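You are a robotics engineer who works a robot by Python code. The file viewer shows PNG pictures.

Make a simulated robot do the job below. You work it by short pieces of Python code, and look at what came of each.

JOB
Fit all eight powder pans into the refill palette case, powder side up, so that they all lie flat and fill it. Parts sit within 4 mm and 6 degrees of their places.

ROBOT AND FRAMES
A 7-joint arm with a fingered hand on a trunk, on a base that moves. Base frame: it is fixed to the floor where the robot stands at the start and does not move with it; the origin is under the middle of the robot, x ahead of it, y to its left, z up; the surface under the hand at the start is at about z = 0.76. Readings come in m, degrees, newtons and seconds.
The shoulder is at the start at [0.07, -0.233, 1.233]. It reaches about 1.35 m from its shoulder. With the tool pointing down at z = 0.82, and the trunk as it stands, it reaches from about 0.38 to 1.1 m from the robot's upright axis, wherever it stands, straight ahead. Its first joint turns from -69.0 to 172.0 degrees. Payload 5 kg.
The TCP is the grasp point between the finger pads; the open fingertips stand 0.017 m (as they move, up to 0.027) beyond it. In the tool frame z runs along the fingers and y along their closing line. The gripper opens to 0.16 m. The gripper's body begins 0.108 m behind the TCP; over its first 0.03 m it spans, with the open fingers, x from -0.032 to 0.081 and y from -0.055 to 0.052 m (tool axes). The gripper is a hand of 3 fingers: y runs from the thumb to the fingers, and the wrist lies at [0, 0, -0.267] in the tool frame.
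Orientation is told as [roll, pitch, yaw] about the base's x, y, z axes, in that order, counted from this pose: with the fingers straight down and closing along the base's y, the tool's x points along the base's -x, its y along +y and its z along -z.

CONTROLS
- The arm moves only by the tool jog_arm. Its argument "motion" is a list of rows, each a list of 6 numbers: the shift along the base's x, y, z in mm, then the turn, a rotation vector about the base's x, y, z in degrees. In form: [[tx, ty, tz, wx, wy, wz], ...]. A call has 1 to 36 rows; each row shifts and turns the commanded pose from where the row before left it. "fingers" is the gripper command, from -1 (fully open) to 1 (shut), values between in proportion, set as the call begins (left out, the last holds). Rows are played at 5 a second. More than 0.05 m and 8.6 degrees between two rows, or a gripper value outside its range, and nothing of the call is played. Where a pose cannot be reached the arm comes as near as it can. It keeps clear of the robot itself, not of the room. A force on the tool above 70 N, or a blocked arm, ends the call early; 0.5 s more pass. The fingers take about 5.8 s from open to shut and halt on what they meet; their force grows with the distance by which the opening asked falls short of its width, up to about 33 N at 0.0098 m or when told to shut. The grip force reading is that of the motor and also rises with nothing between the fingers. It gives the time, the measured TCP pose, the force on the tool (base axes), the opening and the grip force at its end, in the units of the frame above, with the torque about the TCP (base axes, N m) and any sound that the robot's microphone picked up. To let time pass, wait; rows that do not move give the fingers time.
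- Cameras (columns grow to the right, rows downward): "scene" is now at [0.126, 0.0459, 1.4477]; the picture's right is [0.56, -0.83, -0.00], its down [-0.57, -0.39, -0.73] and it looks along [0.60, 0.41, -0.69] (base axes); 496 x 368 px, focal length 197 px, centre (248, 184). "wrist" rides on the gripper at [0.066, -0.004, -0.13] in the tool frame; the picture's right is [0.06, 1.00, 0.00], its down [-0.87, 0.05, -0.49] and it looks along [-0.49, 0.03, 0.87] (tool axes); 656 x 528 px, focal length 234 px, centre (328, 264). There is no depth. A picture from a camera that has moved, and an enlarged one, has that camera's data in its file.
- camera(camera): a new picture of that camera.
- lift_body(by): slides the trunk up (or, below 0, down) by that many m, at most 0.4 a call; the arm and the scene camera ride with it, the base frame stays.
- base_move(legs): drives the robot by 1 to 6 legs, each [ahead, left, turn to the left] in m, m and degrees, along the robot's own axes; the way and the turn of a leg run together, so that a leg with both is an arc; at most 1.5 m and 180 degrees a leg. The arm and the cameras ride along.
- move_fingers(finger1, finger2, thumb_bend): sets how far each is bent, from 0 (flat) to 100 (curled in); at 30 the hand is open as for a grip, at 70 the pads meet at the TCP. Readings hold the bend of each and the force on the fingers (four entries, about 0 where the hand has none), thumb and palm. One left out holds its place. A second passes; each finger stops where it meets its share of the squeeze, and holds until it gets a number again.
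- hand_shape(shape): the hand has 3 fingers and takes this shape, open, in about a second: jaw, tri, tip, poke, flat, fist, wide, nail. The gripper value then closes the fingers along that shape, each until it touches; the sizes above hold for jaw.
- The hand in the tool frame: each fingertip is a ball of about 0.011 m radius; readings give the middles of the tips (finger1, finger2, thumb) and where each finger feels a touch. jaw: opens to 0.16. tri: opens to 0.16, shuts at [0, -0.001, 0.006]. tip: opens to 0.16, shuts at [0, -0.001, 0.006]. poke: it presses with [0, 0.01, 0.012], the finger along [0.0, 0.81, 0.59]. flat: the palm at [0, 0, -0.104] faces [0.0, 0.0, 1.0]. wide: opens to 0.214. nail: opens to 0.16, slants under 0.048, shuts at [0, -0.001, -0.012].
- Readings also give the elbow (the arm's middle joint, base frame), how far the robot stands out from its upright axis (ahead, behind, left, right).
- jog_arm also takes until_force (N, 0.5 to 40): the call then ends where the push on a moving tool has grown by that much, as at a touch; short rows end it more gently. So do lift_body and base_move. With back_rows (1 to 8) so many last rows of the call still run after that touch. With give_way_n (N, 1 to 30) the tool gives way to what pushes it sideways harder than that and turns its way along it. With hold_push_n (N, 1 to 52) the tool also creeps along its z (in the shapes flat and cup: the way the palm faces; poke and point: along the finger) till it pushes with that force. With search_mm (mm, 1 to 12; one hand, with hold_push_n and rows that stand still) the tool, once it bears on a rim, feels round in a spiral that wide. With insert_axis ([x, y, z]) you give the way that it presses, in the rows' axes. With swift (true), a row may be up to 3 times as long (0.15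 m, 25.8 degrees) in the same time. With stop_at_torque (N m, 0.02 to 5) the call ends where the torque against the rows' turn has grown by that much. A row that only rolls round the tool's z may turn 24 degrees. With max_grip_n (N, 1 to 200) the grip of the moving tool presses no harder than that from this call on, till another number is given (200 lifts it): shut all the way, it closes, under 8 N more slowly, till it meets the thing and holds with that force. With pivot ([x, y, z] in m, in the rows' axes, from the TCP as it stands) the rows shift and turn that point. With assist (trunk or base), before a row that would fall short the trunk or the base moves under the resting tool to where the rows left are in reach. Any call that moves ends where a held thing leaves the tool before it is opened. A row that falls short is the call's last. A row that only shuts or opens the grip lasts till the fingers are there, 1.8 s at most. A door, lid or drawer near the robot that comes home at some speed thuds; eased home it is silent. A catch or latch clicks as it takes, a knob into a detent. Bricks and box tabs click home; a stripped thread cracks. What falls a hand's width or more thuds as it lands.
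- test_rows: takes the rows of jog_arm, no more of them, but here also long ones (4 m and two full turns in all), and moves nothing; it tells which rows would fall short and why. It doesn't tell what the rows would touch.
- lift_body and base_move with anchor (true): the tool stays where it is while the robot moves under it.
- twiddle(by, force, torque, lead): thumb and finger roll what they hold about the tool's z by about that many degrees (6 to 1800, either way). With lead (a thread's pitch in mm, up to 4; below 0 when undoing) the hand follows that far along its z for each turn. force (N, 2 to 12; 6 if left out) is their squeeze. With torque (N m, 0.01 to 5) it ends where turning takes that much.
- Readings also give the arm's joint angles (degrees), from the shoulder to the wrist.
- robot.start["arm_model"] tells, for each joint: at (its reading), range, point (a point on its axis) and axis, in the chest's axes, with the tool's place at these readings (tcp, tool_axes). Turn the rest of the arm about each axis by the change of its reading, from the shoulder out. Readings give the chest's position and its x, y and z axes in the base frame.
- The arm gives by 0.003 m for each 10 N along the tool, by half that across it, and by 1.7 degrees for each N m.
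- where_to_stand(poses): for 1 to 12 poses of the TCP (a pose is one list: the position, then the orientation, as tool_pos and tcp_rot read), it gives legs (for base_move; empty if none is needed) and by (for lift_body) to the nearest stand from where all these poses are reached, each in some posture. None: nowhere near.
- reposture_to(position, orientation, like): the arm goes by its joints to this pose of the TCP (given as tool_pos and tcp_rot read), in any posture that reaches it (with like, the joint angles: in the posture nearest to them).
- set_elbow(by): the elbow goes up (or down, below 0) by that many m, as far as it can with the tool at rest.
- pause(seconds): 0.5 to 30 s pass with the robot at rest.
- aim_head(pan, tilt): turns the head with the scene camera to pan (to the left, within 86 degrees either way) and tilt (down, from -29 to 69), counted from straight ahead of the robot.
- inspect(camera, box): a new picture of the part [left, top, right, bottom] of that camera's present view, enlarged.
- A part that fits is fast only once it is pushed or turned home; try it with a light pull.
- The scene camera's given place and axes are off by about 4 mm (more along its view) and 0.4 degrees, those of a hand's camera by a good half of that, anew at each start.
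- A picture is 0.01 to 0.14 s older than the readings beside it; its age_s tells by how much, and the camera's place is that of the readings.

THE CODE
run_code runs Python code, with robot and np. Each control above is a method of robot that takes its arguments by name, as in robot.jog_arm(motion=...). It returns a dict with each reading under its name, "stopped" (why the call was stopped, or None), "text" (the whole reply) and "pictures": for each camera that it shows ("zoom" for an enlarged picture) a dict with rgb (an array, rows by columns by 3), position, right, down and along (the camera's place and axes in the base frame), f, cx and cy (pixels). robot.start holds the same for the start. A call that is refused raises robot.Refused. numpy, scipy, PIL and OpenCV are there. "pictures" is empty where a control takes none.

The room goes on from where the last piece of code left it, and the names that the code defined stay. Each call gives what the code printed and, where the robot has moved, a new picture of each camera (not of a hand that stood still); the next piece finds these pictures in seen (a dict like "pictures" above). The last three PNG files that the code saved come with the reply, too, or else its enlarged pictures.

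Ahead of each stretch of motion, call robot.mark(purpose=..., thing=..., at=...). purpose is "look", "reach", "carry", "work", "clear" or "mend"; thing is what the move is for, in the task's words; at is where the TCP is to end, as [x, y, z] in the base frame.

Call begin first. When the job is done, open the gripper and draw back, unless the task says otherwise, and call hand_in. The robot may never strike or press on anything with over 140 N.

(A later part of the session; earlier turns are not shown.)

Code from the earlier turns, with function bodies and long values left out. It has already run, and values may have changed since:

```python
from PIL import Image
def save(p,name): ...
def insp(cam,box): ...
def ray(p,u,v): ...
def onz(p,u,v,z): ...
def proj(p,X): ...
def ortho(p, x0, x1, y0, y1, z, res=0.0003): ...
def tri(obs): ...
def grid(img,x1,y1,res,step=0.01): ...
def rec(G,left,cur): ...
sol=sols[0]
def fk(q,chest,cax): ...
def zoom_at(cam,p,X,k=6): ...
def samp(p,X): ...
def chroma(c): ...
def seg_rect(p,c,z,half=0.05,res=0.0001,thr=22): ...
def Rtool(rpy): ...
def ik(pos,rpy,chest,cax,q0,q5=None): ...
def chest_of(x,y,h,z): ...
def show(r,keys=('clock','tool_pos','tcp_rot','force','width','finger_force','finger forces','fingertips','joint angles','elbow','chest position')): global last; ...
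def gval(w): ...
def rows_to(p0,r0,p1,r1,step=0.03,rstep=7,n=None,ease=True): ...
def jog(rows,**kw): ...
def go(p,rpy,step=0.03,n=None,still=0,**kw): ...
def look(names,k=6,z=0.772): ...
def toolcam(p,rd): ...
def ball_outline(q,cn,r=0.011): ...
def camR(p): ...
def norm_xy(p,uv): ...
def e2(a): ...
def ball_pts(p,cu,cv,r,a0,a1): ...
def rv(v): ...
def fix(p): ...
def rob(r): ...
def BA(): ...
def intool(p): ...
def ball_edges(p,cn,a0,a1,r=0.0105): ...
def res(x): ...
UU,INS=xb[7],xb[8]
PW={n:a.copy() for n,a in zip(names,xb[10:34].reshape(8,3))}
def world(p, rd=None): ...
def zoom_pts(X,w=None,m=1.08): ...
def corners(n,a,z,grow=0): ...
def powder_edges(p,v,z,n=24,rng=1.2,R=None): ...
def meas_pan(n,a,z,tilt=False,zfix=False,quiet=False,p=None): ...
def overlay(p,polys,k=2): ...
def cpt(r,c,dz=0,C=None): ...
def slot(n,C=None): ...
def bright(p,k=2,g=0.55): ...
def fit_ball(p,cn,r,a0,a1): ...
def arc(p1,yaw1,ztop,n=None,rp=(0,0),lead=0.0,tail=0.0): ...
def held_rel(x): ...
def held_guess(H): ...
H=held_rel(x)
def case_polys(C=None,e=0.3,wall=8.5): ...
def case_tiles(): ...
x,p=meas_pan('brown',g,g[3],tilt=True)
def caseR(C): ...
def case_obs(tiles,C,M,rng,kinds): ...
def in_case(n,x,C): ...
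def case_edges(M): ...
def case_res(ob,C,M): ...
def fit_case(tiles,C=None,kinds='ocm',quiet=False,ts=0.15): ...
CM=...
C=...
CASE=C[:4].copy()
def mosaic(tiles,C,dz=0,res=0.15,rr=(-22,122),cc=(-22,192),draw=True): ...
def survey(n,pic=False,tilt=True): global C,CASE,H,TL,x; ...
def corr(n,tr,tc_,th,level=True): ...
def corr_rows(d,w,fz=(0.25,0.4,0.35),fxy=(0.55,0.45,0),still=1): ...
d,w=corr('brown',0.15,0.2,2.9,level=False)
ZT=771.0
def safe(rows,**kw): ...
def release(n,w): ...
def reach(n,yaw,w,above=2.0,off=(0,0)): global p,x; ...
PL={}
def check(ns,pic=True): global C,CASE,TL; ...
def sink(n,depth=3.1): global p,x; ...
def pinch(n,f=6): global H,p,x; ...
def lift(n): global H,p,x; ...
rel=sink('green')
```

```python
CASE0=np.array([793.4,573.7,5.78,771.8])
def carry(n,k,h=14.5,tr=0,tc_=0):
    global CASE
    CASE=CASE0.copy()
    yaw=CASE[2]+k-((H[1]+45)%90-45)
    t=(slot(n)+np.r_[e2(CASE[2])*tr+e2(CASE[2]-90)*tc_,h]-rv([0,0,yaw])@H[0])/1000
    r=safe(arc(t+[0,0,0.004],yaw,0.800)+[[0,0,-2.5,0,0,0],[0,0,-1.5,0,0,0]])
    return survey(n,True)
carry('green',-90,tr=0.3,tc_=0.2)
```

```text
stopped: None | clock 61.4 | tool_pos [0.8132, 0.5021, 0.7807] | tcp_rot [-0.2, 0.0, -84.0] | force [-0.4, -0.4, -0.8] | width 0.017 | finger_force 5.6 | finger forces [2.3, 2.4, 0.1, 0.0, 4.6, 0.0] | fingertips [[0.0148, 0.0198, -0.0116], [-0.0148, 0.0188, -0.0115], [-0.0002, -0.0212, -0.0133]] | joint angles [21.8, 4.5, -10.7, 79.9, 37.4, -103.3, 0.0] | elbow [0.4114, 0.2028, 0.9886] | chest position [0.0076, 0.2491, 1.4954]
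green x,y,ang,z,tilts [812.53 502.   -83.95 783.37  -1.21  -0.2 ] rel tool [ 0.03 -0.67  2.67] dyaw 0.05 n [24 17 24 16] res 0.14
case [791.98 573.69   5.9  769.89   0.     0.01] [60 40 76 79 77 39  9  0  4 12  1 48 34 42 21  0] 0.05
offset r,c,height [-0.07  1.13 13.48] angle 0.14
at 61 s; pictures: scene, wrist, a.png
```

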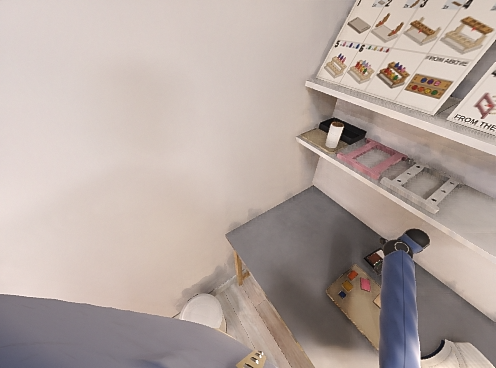

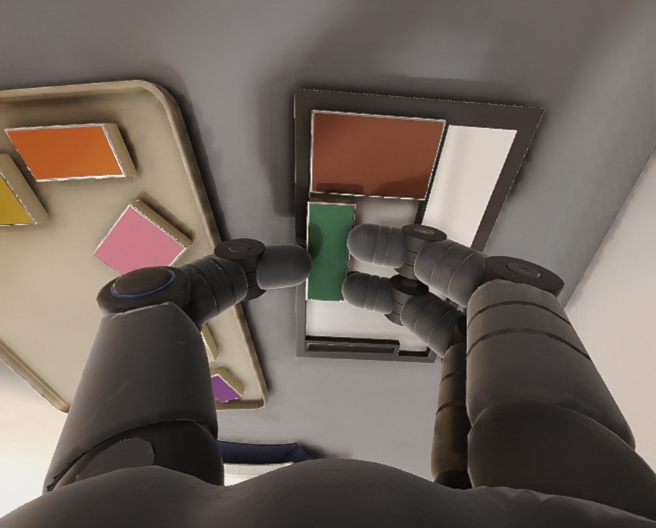

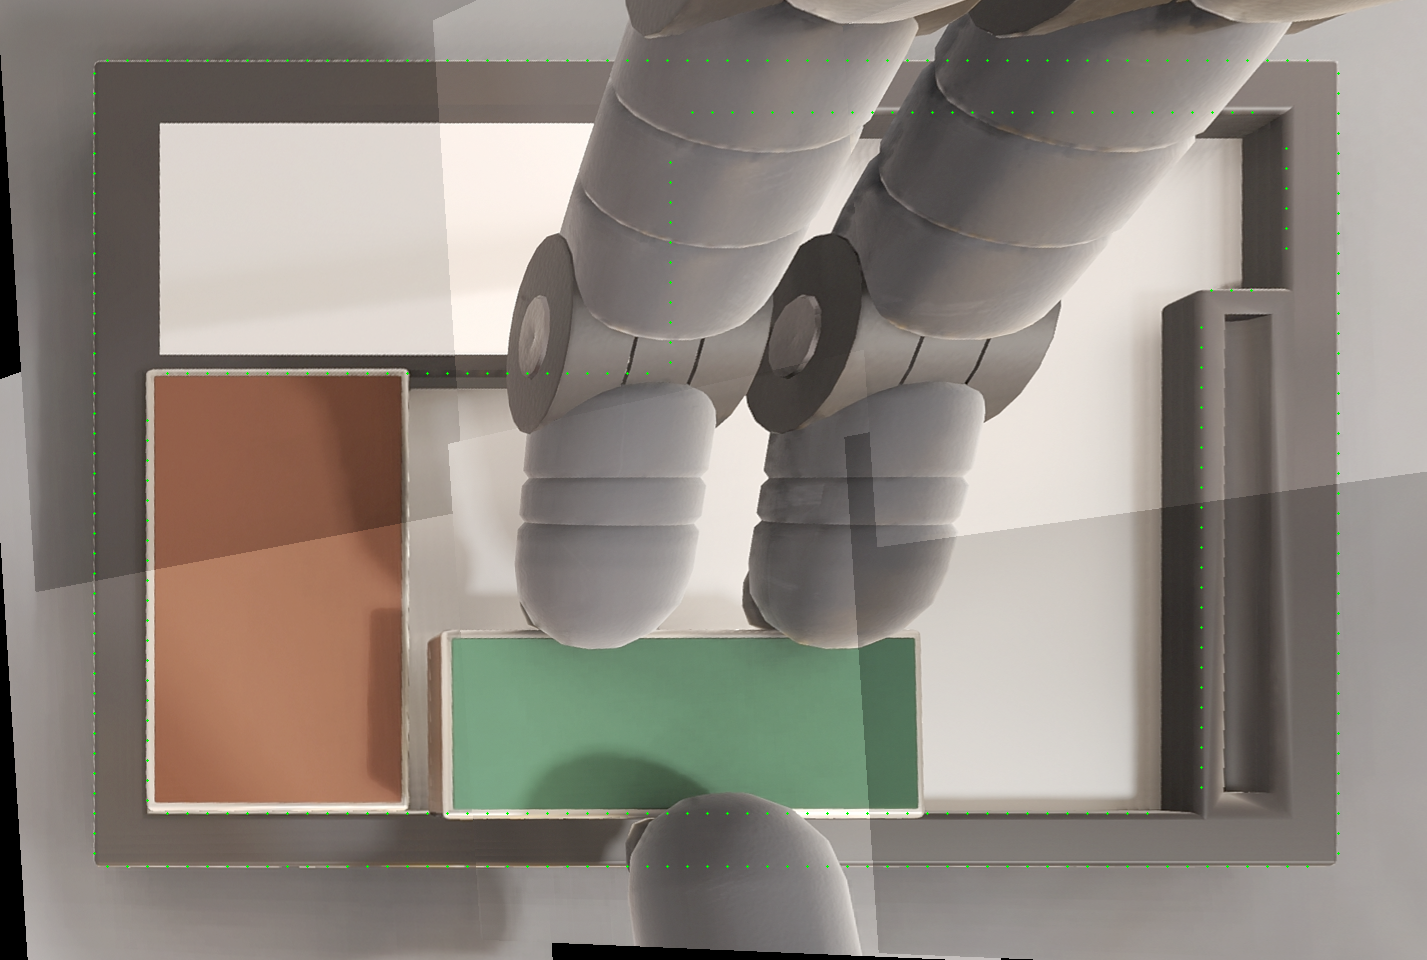

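```python
d,w=corr('green',0.25,0.1,6.0)
r=jog(corr_rows(d,w,fz=(.25,.25,.25,.25),fxy=(.6,.4,0,0),still=0),until_force=3)
L,a=survey('green',True)
if r['stopped'] is None and L[2]<7.6 and np.abs(x[4:]).max()<1.5:
    d,w=corr('green',-0.4,-0.6,2.9,level=False)
    r=jog(corr_rows(d,w,fz=(.4,.35,.25),fxy=(.5,.5,0),still=0),until_force=3)
    L,a=survey('green',True)
```

```text
move [ 0.21  1.06 -7.48] [ 0.33 -1.17 -0.14]
stopped: None | clock 62.5 | tool_pos [0.8144, 0.5035, 0.7743] | tcp_rot [1.1, 0.5, -84.3] | force [-0.2, -0.7, 0.5] | width 0.017 | finger_force 5.8 | finger forces [2.2, 2.3, 0.1, 0.1, 4.7, 0.1] | fingertips [[0.0148, 0.0198, -0.0116], [-0.0148, 0.0188, -0.0115], [-0.0002, -0.0212, -0.0133]] | joint angles [21.1, 3.8, -10.0, 79.9, 37.6, -101.1, -0.3] | elbow [0.4027, 0.2026, 0.9852] | chest position [0.0076, 0.2492, 1.4954]
green x,y,ang,z,tilts [813.69 503.35 -84.27 776.95   0.02   0.4 ] rel tool [ 0.07 -0.72  2.65] dyaw 0.03 n [24 17 24 19] res 0.16
case [792.25 573.57   5.92 771.35   0.14   0.05] [60 28 79 79 77 39  7  0  6 12  1 48 32 41 21  0] 0.058
offset r,c,height [ 0.93 -0.25  5.79] angle -0.19
move [-1.36  0.22 -2.89] [-0.    0.    0.19]
stopped: stopped in row 3: the force on the tool changed by as much as was asked; the commanded pose now lies on the row's line, as far along as the tool got | clock 64.0 | tool_pos [0.8123, 0.5048, 0.7721] | tcp_rot [1.1, 0.5, -84.3] | force [1.4, -1.0, -0.8] | width 0.017 | finger_force 6.1 | finger forces [2.3, 2.7, 0.0, 0.1, 5.0, 0.0] | fingertips [[0.0161, 0.0197, -0.0108], [-0.0148, 0.0188, -0.0115], [-0.0002, -0.0212, -0.0133]] | joint angles [21.0, 3.8, -10.0, 80.0, 37.6, -100.9, -0.3] | elbow [0.4028, 0.2025, 0.9859] | chest position [0.0076, 0.2491, 1.4954]
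green x,y,ang,z,tilts [811.66 504.7  -84.17 774.78  -0.15   0.28] rel tool [ 0.03 -0.65  2.68] dyaw 0.13 n [24 17 24 19] res 0.18
case [791.3  574.38   5.83 771.93   0.12  -0.01] [56 23 79 79 83 39  6  0  8 12  1 48 31 40 21  0] 0.049
offset r,c,height [ 0.03 -0.91  3.  ] angle -0.0
at 64 s; pictures: scene, wrist, a.png
```

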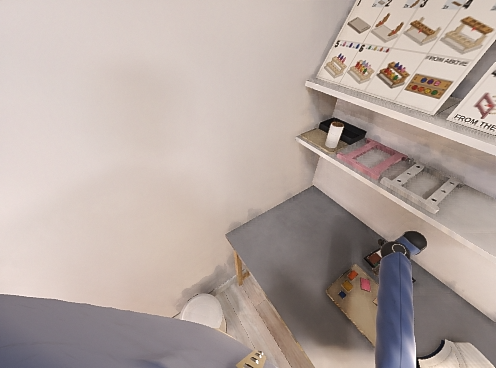

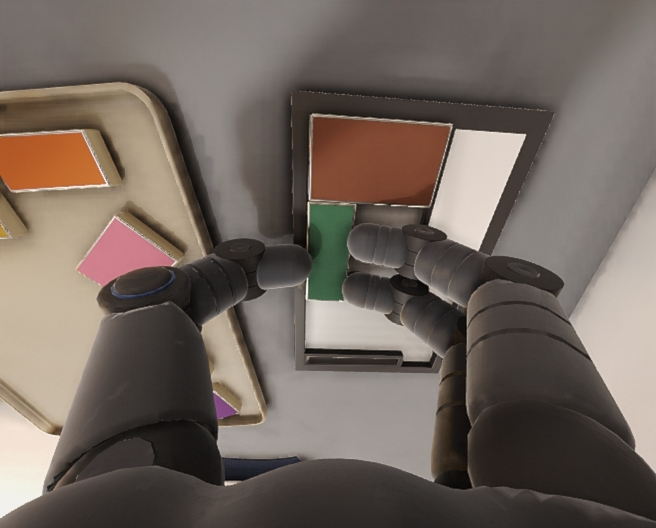

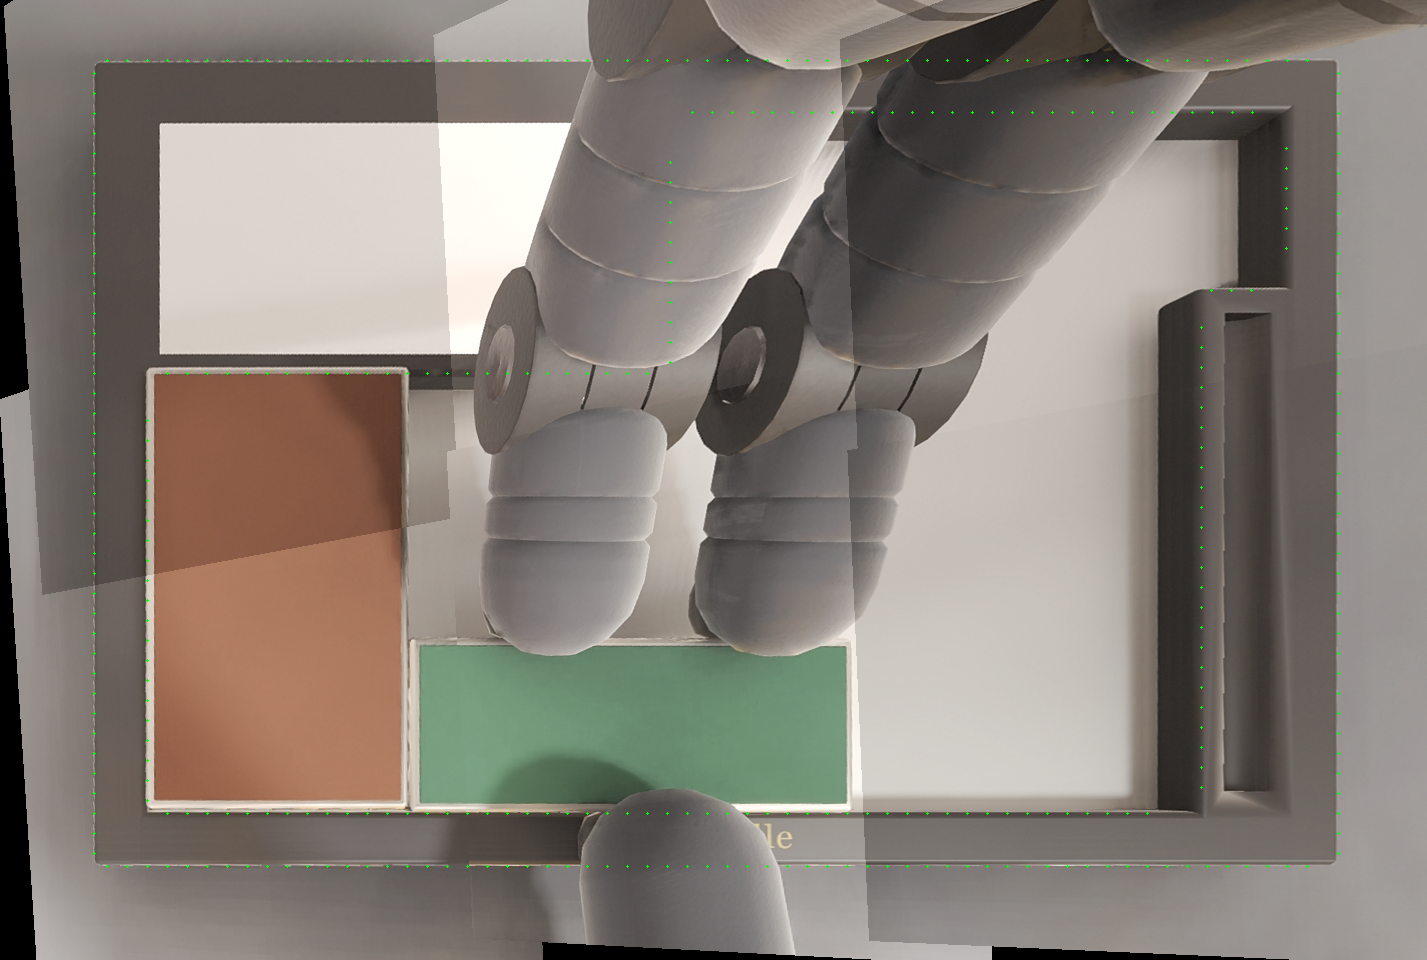

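```python
FILLED=['brown','green']
_case_obs=case_obs
def case_obs(tiles,C,M,rng,kinds):
    ks,bot,d,t=_case_obs(tiles,C,M,rng,kinds)
    R=caseR(C);o=R.T@(t-C[[0,1,3]]);dl=d@R;X=o-dl*(o[2]/dl[:,2])[:,None];keep=np.ones(len(ks),bool)
    for n in FILLED:
        r_,c_,h_,w_=sol[n]
        keep&=~((ks>=4)&(ks<12)&(X[:,0]>r_*UU-8)&(X[:,0]<(r_+h_)*UU+8)&(X[:,1]>c_*UU-8)&(X[:,1]<(c_+w_)*UU+8))
    return ks[keep],bot[keep],d[keep],t
release('green',0.026); check(FILLED)
C,ob=fit_case(TL);rs=case_res(ob,C,CM);print({int(k):float(np.median(rs[ob[0]==k]).round(2)) for k in set(ob[0])})
PW['yellow']=np.array([613.8,504.3,12.2])
if abs(PL['green'][0][2]-2.9)<0.7: reach('yellow',12.2,0.036,above=3)
```

```text
stopped: None | clock 66.0 | tool_pos [0.8134, 0.5051, 0.7812] | tcp_rot [1.2, 0.5, -84.3] | force [-0.3, -0.7, -0.1] | width 0.0241 | finger_force 0.0 | finger forces [0.0, 0.0, 0.0, 0.0, 0.0, 0.1] | fingertips [[0.0152, 0.024, -0.0102], [-0.0149, 0.024, -0.0107], [0.0004, -0.0249, -0.0131]] | joint angles [21.1, 4.2, -10.5, 80.9, 37.6, -101.9, 0.2] | elbow [0.4042, 0.1988, 0.9874] | chest position [0.0075, 0.2491, 1.4954]
case [792.59 574.49   5.77 772.79  -0.05   0.06] [61 31 78 79 23  0  4  0  8 12  1 48 32 40 21  0] 0.035
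   brown [ 0.24 -0.33  3.31] 0.02 tilt [0.25 0.01]
   green [-0.19 -0.82  2.77] -0.0 tilt [ 0.19 -0.11]
case [792.59 574.49   5.77 772.8   -0.05   0.06] [61 31 78 79 23  0  4  0  8 12  1 48 32 40 21  0] 0.034
{0: -0.01, 1: 0.05, 2: -0.03, 3: -0.02, 4: -0.24, 6: -0.01, 8: 0.04, 9: -0.1, 10: 0.22, 11: 0.09, 12: -0.0, 13: 0.01, 14: 0.11}
stopped: None | clock 70.7 | tool_pos [0.6135, 0.5048, 0.7716] | tcp_rot [-0.1, 0.1, 12.2] | force [-0.5, -0.2, -0.1] | width 0.033 | finger_force 0.0 | finger forces [0.1, 0.0, 0.0, 0.0, 0.0, 0.0] | fingertips [[0.0157, 0.029, -0.0105], [-0.0158, 0.0288, -0.0106], [-0.0005, -0.0307, -0.013]] | joint angles [4.1, 0.1, -11.1, 101.4, 2.8, -105.5, -59.6] | elbow [0.2505, 0.1468, 0.9379] | chest position [0.0051, 0.2492, 1.4964]
yellow x,y,ang,z,tilts [615.15 504.28  12.24 771.69   0.    -0.  ] rel tool [ 1.51 -0.86  0.09] dyaw 0.04 n [24 24 24 24] res 0.31
yellow x,y,ang,z,tilts [615.14 504.26  12.23 771.72   0.    -0.  ] rel tool [ 1.49 -0.87  0.12] dyaw 0.03 n [24 24 24 24] res 0.24
at 71 s; pictures: scene, wrist, a.png
```

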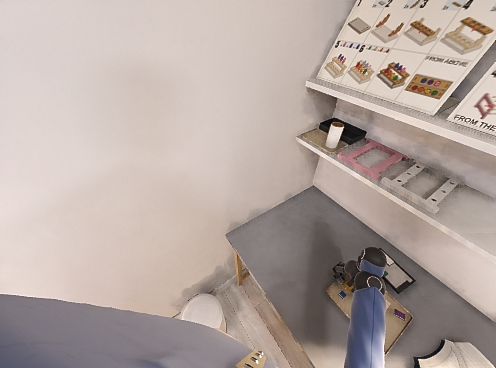

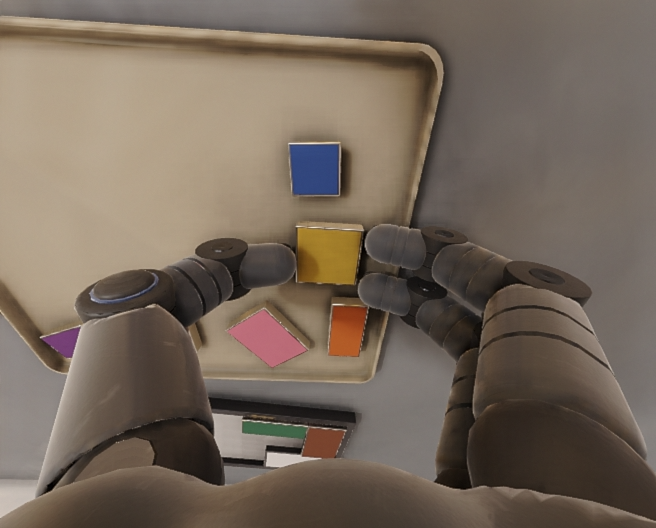

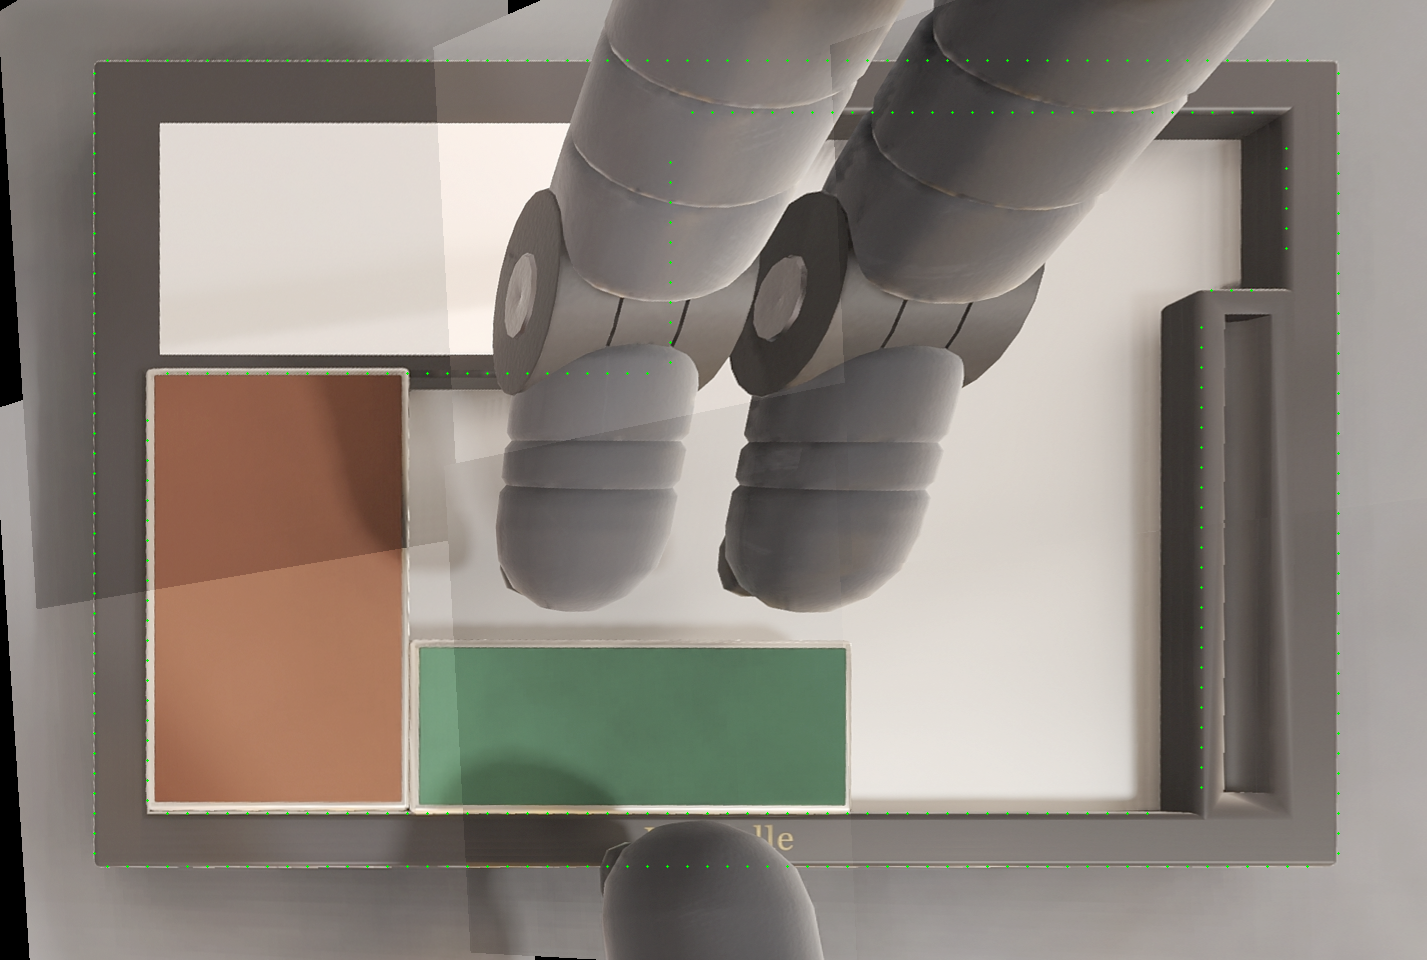

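```python
meas_pan('orange',PW['orange'],ZT);meas_pan('blue',PW['blue'],ZT)
rel=sink('yellow')
if 2.4<rel[2]<4.2:
    pinch('yellow')
    if lift('yellow'):
        FILLED.append('yellow');carry('yellow',0,h=15,tr=0,tc_=0.2)
```

```text
orange x,y,ang,z,tilts [671.37 534.75  12.35 771.58   0.     0.  ] rel tool [62.89 17.05 -0.02] dyaw 0.15 n [24 17  2 23] res 0.11
blue x,y,ang,z,tilts [569.44 484.56  16.4  771.61   0.    -0.  ] rel tool [-47.34 -10.47   0.01] dyaw 4.2 n [24 24 24 24] res 0.11
stopped: None | clock 71.4 | tool_pos [0.6144, 0.5035, 0.7692] | tcp_rot [-0.1, 0.2, 12.2] | force [-0.5, -0.2, 0.9] | width 0.033 | finger_force 0.0 | finger forces [0.1, 0.0, 0.1, 0.1, 0.0, 0.0] | fingertips [[0.0157, 0.029, -0.0105], [-0.0158, 0.0288, -0.0106], [-0.0005, -0.0307, -0.013]] | joint angles [4.1, 0.1, -11.0, 101.1, 2.7, -105.2, -59.7] | elbow [0.2511, 0.1451, 0.9399] | chest position [0.0051, 0.2492, 1.4964]
yellow x,y,ang,z,tilts [614.92 502.97  12.17 772.21   0.    -0.  ] rel tool [ 0.39 -0.63  3.01] dyaw -0.03 n [24 24 24 24] res 0.34
stopped: None | clock 72.8 | tool_pos [0.6143, 0.5036, 0.7697] | tcp_rot [-0.1, 0.1, 12.2] | force [0.0, 0.7, 0.5] | width 0.0302 | finger_force 6.3 | finger forces [3.1, 2.5, 0.0, 0.1, 4.9, 0.0] | fingertips [[0.0147, 0.0262, -0.0111], [-0.0154, 0.0265, -0.0119], [0.0, -0.0271, -0.0128]] | joint angles [4.1, 0.1, -10.9, 101.2, 2.7, -105.2, -59.8] | elbow [0.2489, 0.1466, 0.9385] | chest position [0.005, 0.2492, 1.4965]
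yellow x,y,ang,z,tilts [614.69 503.85  12.46 772.19  -0.08  -0.64] rel tool [0.43 0.16 2.49] dyaw 0.26 n [24 16 24 16] res 0.12
[[0.0134, 0.0187, -0.003], [-0.0158, 0.0185, -0.0028], [0.0016, -0.0194, -0.0027]] [0.03, 0.04, 1.0]
stopped: None | clock 73.9 | tool_pos [0.6142, 0.5032, 0.7781] | tcp_rot [-0.1, 0.1, 12.2] | force [-0.4, -0.2, -0.5] | width 0.0302 | finger_force 6.1 | finger forces [2.8, 2.2, 0.1, 0.0, 4.7, 0.0] | fingertips [[0.0147, 0.0262, -0.0111], [-0.0154, 0.0265, -0.0119], [0.0, -0.0271, -0.0128]] | joint angles [4.3, 0.1, -11.0, 101.9, 2.7, -106.1, -59.6] | elbow [0.2512, 0.146, 0.9395] | chest position [0.005, 0.2492, 1.4964]
yellow x,y,ang,z,tilts [614.56 503.47  12.51 780.59  -0.43  -0.54] rel tool [0.41 0.19 2.49] dyaw 0.31 n [24 17 24 16] res 0.13
[[0.0146, 0.0199, -0.0022], [-0.0159, 0.0188, -0.0028], [0.0022, -0.019, -0.0016]]
stopped: None | clock 77.0 | tool_pos [0.8447, 0.5201, 0.7836] | tcp_rot [0.3, -0.3, 5.8] | force [-0.6, -0.4, 0.0] | width 0.0303 | finger_force 6.1 | finger forces [3.1, 2.0, 0.1, 0.1, 4.8, 0.0] | fingertips [[0.0153, 0.0257, -0.0108], [-0.0147, 0.0256, -0.011], [0.0003, -0.0274, -0.0136]] | joint angles [23.5, 0.6, 0.7, 77.2, 1.3, -100.1, -63.8] | elbow [0.4025, 0.236, 0.9947] | chest position [0.0067, 0.2497, 1.4955]
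yellow x,y,ang,z,tilts [845.19 521.16   6.2  786.19  -2.73  -0.12] rel tool [0.6  1.01 2.59] dyaw 0.4 n [23 15 23 18] res 0.24
case [792.67 573.75   5.72 770.86   0.13  -0.02] [104   0  23  51  26   0   0  14  37   0   0  42   0  48   0  15] 0.021
offset r,c,height [ 1.02 -1.62 15.44] angle 0.47
at 77 s; pictures: scene, wrist, b.png, a.png
```

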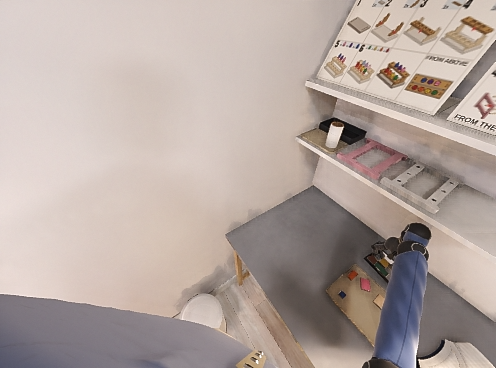

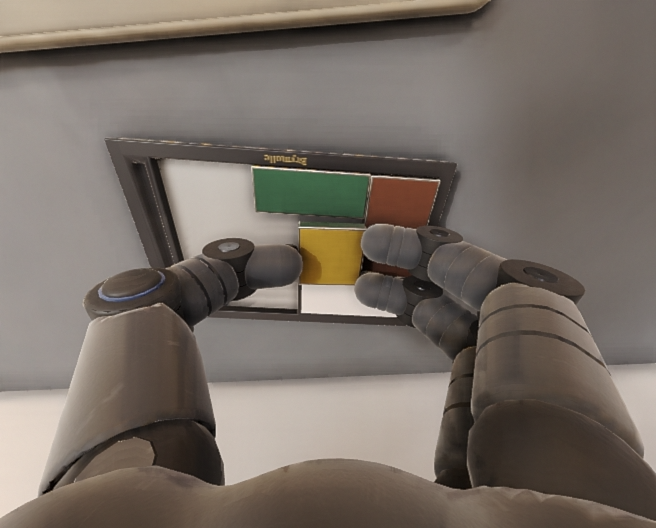

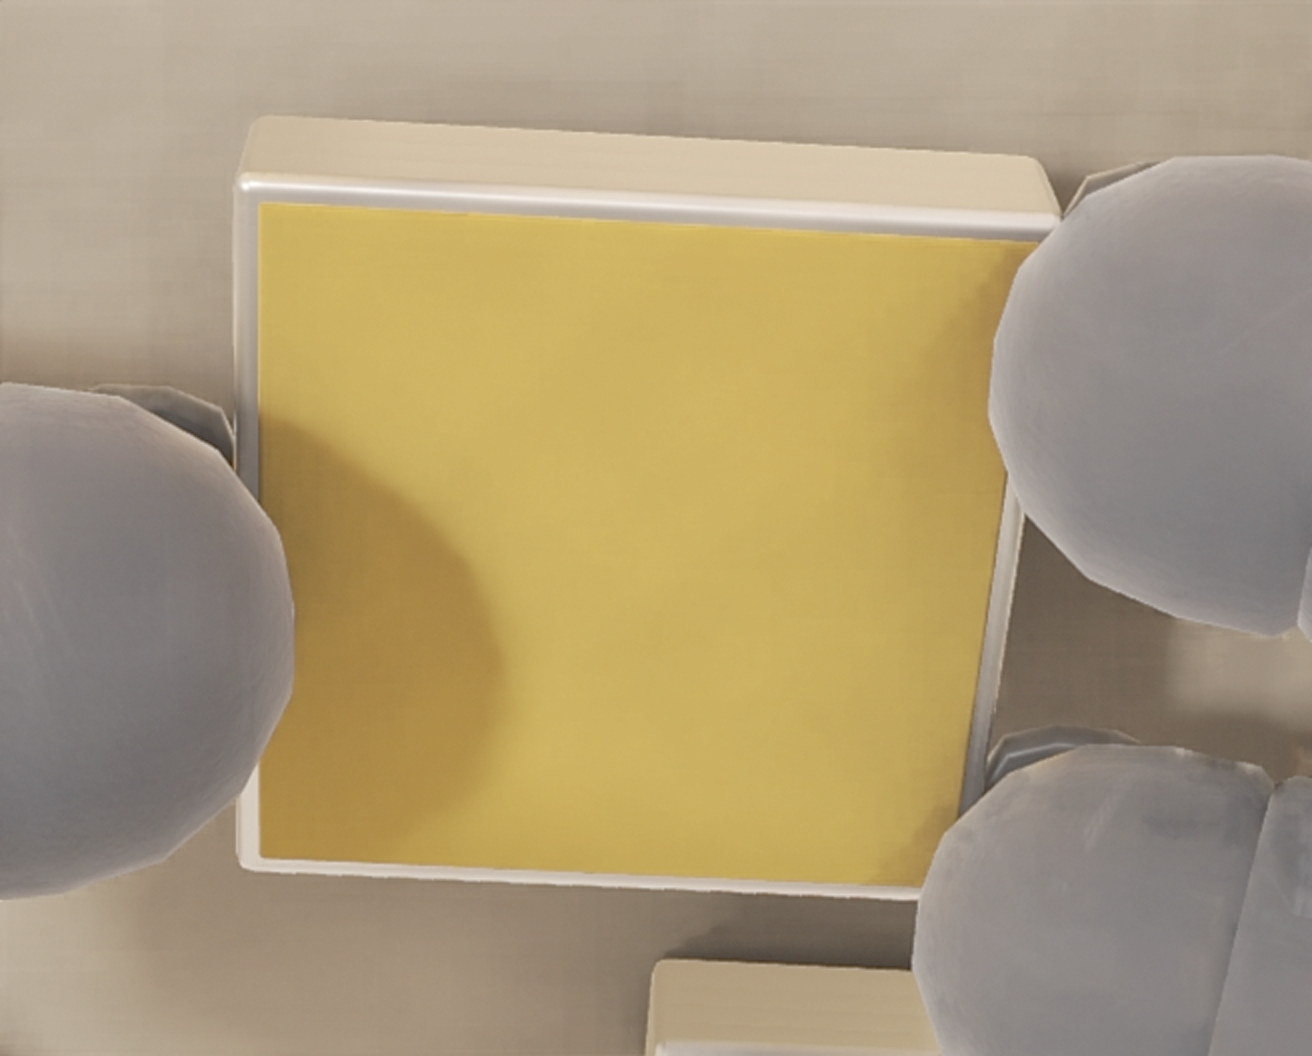

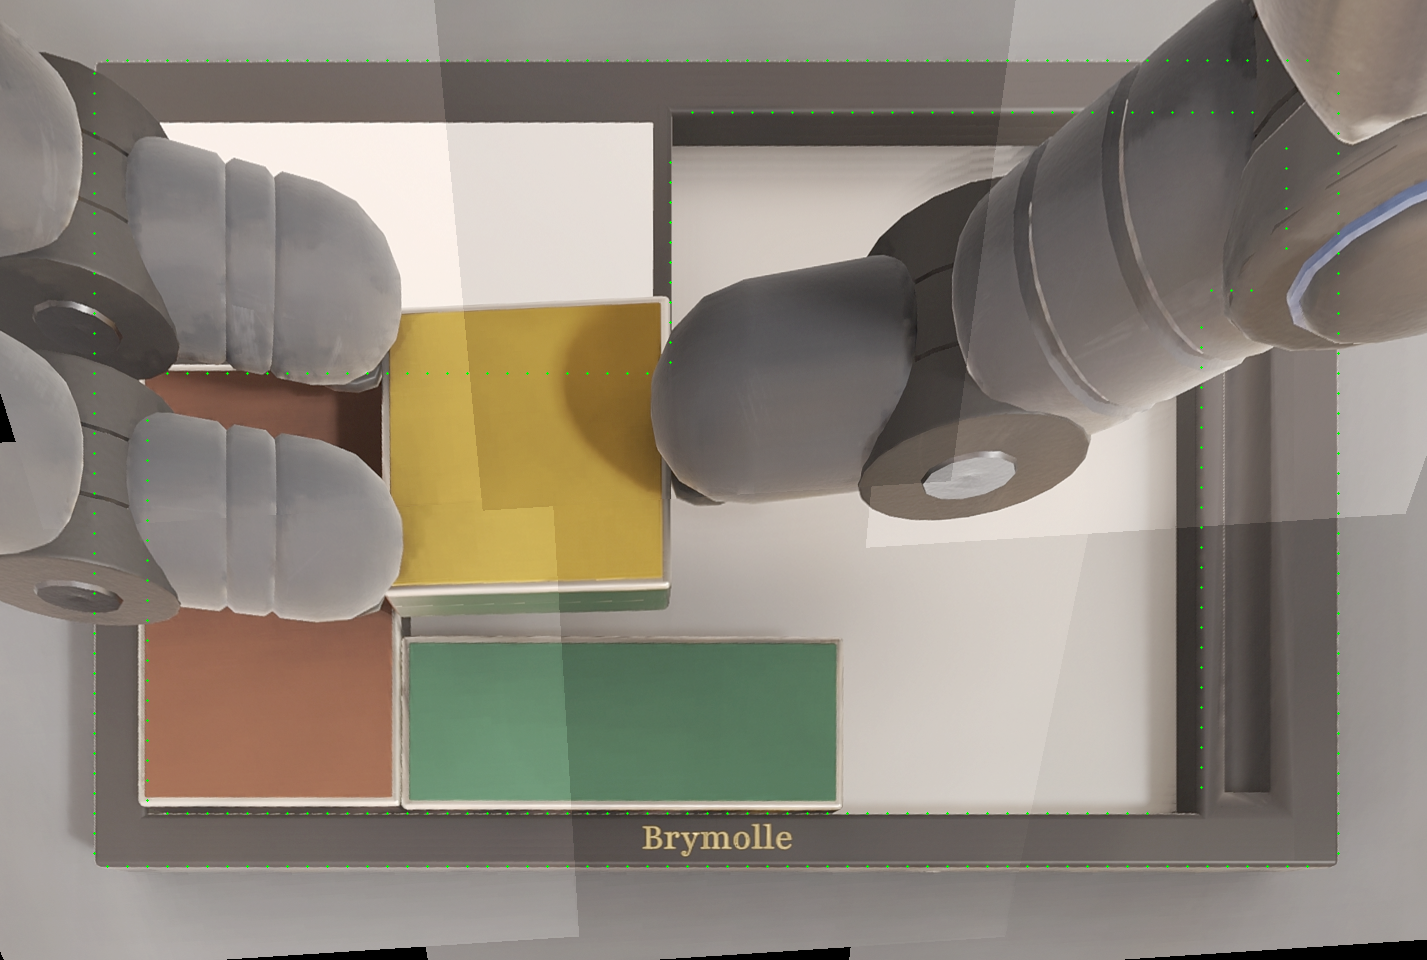

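```python
d,w=corr('yellow',0.1,0.3,10.0)
r=jog(corr_rows(d,w,fz=(.15,.2,.3,.35),fxy=(.55,.45,0,0),still=0),until_force=3)
L,a=survey('yellow',True)
if r['stopped'] is None and abs(L[0])<1.0 and L[1]>-1.2 and np.abs(x[4:]).max()<1.5:
    d,w=corr('yellow',0.1,-0.7,5.4,level=False)
    r=jog(corr_rows(d,w,fz=(.3,.3,.25,.15),fxy=(.4,.3,.3,0),still=0),until_force=3)
    L,a=survey('yellow',True)
```

```text
move [-0.73 -1.99 -5.45] [ 2.83  0.41 -0.47]
stopped: None | clock 78.3 | tool_pos [0.8447, 0.5181, 0.7774] | tcp_rot [3.1, 0.0, 5.3] | force [0.3, -0.5, -1.1] | width 0.0303 | finger_force 6.1 | finger forces [3.1, 2.0, 0.0, 0.0, 4.9, 0.0] | fingertips [[0.0153, 0.0257, -0.0108], [-0.0147, 0.0256, -0.011], [0.0003, -0.0274, -0.0136]] | joint angles [22.8, -0.9, 4.2, 77.6, 0.9, -98.9, -65.5] | elbow [0.3958, 0.2441, 0.9928] | chest position [0.0067, 0.2496, 1.4955]
yellow x,y,ang,z,tilts [845.21 519.03   5.71 780.06   0.03   0.2 ] rel tool [0.59 0.88 2.66] dyaw 0.41 n [23 15 23 18] res 0.26
case [793.26 574.27   5.74 770.05   0.14  -0.06] [109   0  25  45  26   0   0  17  43   0   0  38   0  48   0  19] 0.022
offset r,c,height [ 0.17  0.99 10.11] angle -0.03
move [-0.24  1.69 -4.7 ] [ 0.   -0.    0.03]
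stopped: None | clock 79.4 | tool_pos [0.8444, 0.5197, 0.774] | tcp_rot [3.1, 0.0, 5.3] | force [-0.3, 0.4, -0.6] | width 0.0305 | finger_force 5.1 | finger forces [2.5, 2.4, 0.0, 0.0, 4.5, 0.0] | fingertips [[0.0153, 0.0257, -0.0108], [-0.015, 0.026, -0.0123], [-0.0003, -0.0262, -0.0132]] | joint angles [22.9, -0.9, 4.1, 77.1, 0.9, -98.4, -65.4] | elbow [0.395, 0.2431, 0.9941] | chest position [0.0067, 0.2497, 1.4955]
yellow x,y,ang,z,tilts [844.99 520.19   5.89 776.39   1.73  -1.37] rel tool [0.64 0.44 2.39] dyaw 0.59 n [23 16 24 18] res 0.34
case [792.76 573.73   5.75 771.35   0.18  -0.06] [107   0  25  44  26   0   0  16  43   0   0  38  18  48   1  21] 0.037
offset r,c,height [ 0.62 -0.67  5.17] angle 0.15
at 79 s; pictures: scene, wrist, a.png
```

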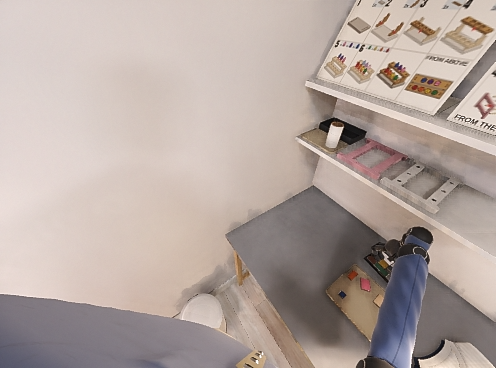

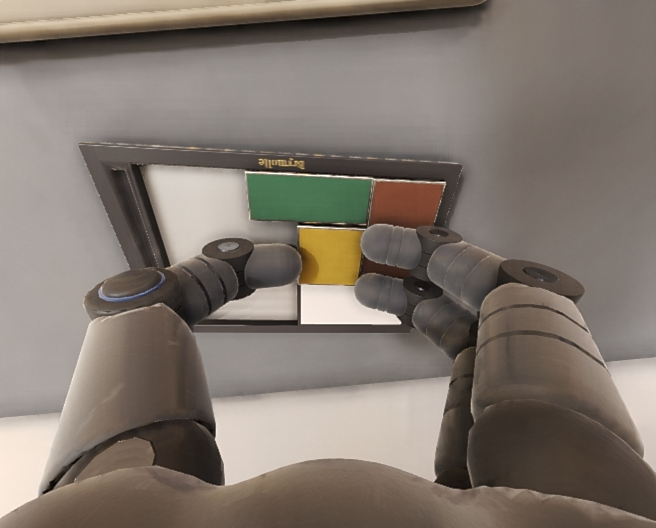

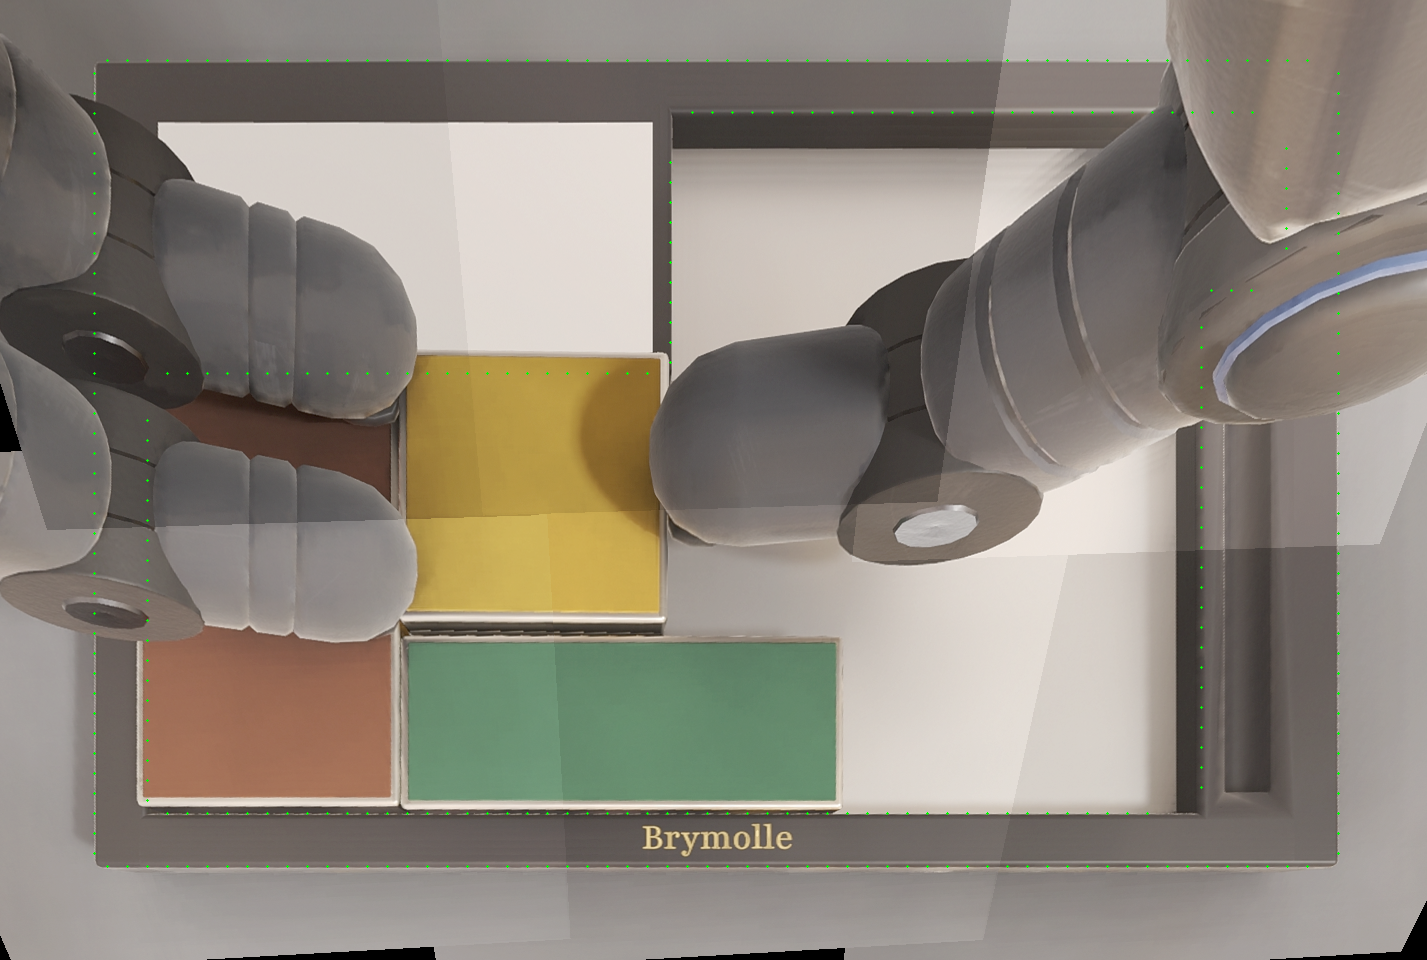

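```python
def release(n,w):
    p=last['tool_pos'];robot.mark(purpose='clear',thing=n+' powder pan',at=[p[0],p[1],p[2]+0.009])
    return jog([[0]*6,[0,0,.3,0,0,0],[0,0,.7,0,0,0],[0,0,3,0,0,0],[0,0,5,0,0,0]],fingers=gval(w))
release('yellow',0.040); check(FILLED)
PW['orange']=np.array([670.5,534.7,12.3])
if abs(PL['yellow'][0][2]-2.9)<0.7:
    reach('orange',-77.7,0.050,above=8)
    N1=insp('wrist',[220,180,440,340]);Image.fromarray(bright(N1)).save('b.png')
```

```text
stopped: None | clock 81.4 | tool_pos [0.844, 0.52, 0.7833] | tcp_rot [3.1, -0.1, 5.3] | force [0.0, 0.3, -0.4] | width 0.0372 | finger_force 0.0 | finger forces [0.0, 0.0, 0.0, 0.1, 0.1, 0.0] | fingertips [[0.0151, 0.0306, -0.0111], [-0.0153, 0.0298, -0.0125], [-0.0003, -0.0312, -0.0135]] | joint angles [23.0, -0.9, 4.0, 77.9, 0.8, -99.3, -65.3] | elbow [0.3961, 0.2448, 0.9953] | chest position [0.0066, 0.2497, 1.4955]
case [792.49 573.83   5.67 772.29   0.12  -0.07] [110   0  25  48  26   0   0  17  43   0   0  38  30  48   0  21] 0.029
   brown [ 0.54 -5.16 -1.2 ] 4.13 tilt [-1.99 -1.19]
   green [-0.24 -0.99  3.37] -0.01 tilt [-0.1   0.41]
   yellow [ 0.22 -0.15  3.32] -0.25 tilt [ 0.36 -0.13]
stopped: None | clock 85.5 | tool_pos [0.6708, 0.5347, 0.7738] | tcp_rot [-0.2, -0.1, -77.9] | force [0.1, 0.5, 0.9] | width 0.0496 | finger_force 0.1 | finger forces [0.0, 0.0, 0.0, 0.0, 0.0, 0.0] | fingertips [[0.0162, 0.0351, -0.0116], [-0.015, 0.0351, -0.0097], [0.0004, -0.0373, -0.0126]] | joint angles [13.9, 6.0, -23.2, 92.3, 39.9, -106.8, 4.8] | elbow [0.3534, 0.1552, 0.9615] | chest position [0.0051, 0.2509, 1.4965]
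orange x,y,ang,z,tilts [669.96 532.02  12.33 769.94   0.    -0.  ] rel tool [ 2.45 -1.38 -3.86] dyaw 90.23 n [24 21 14 24] res 0.19
orange x,y,ang,z,tilts [669.97 532.01  12.3  769.91   0.    -0.  ] rel tool [ 2.45 -1.37 -3.89] dyaw 90.2 n [24 21 14 24] res 0.19
at 86 s; pictures: scene, wrist, a.png, b.png
```

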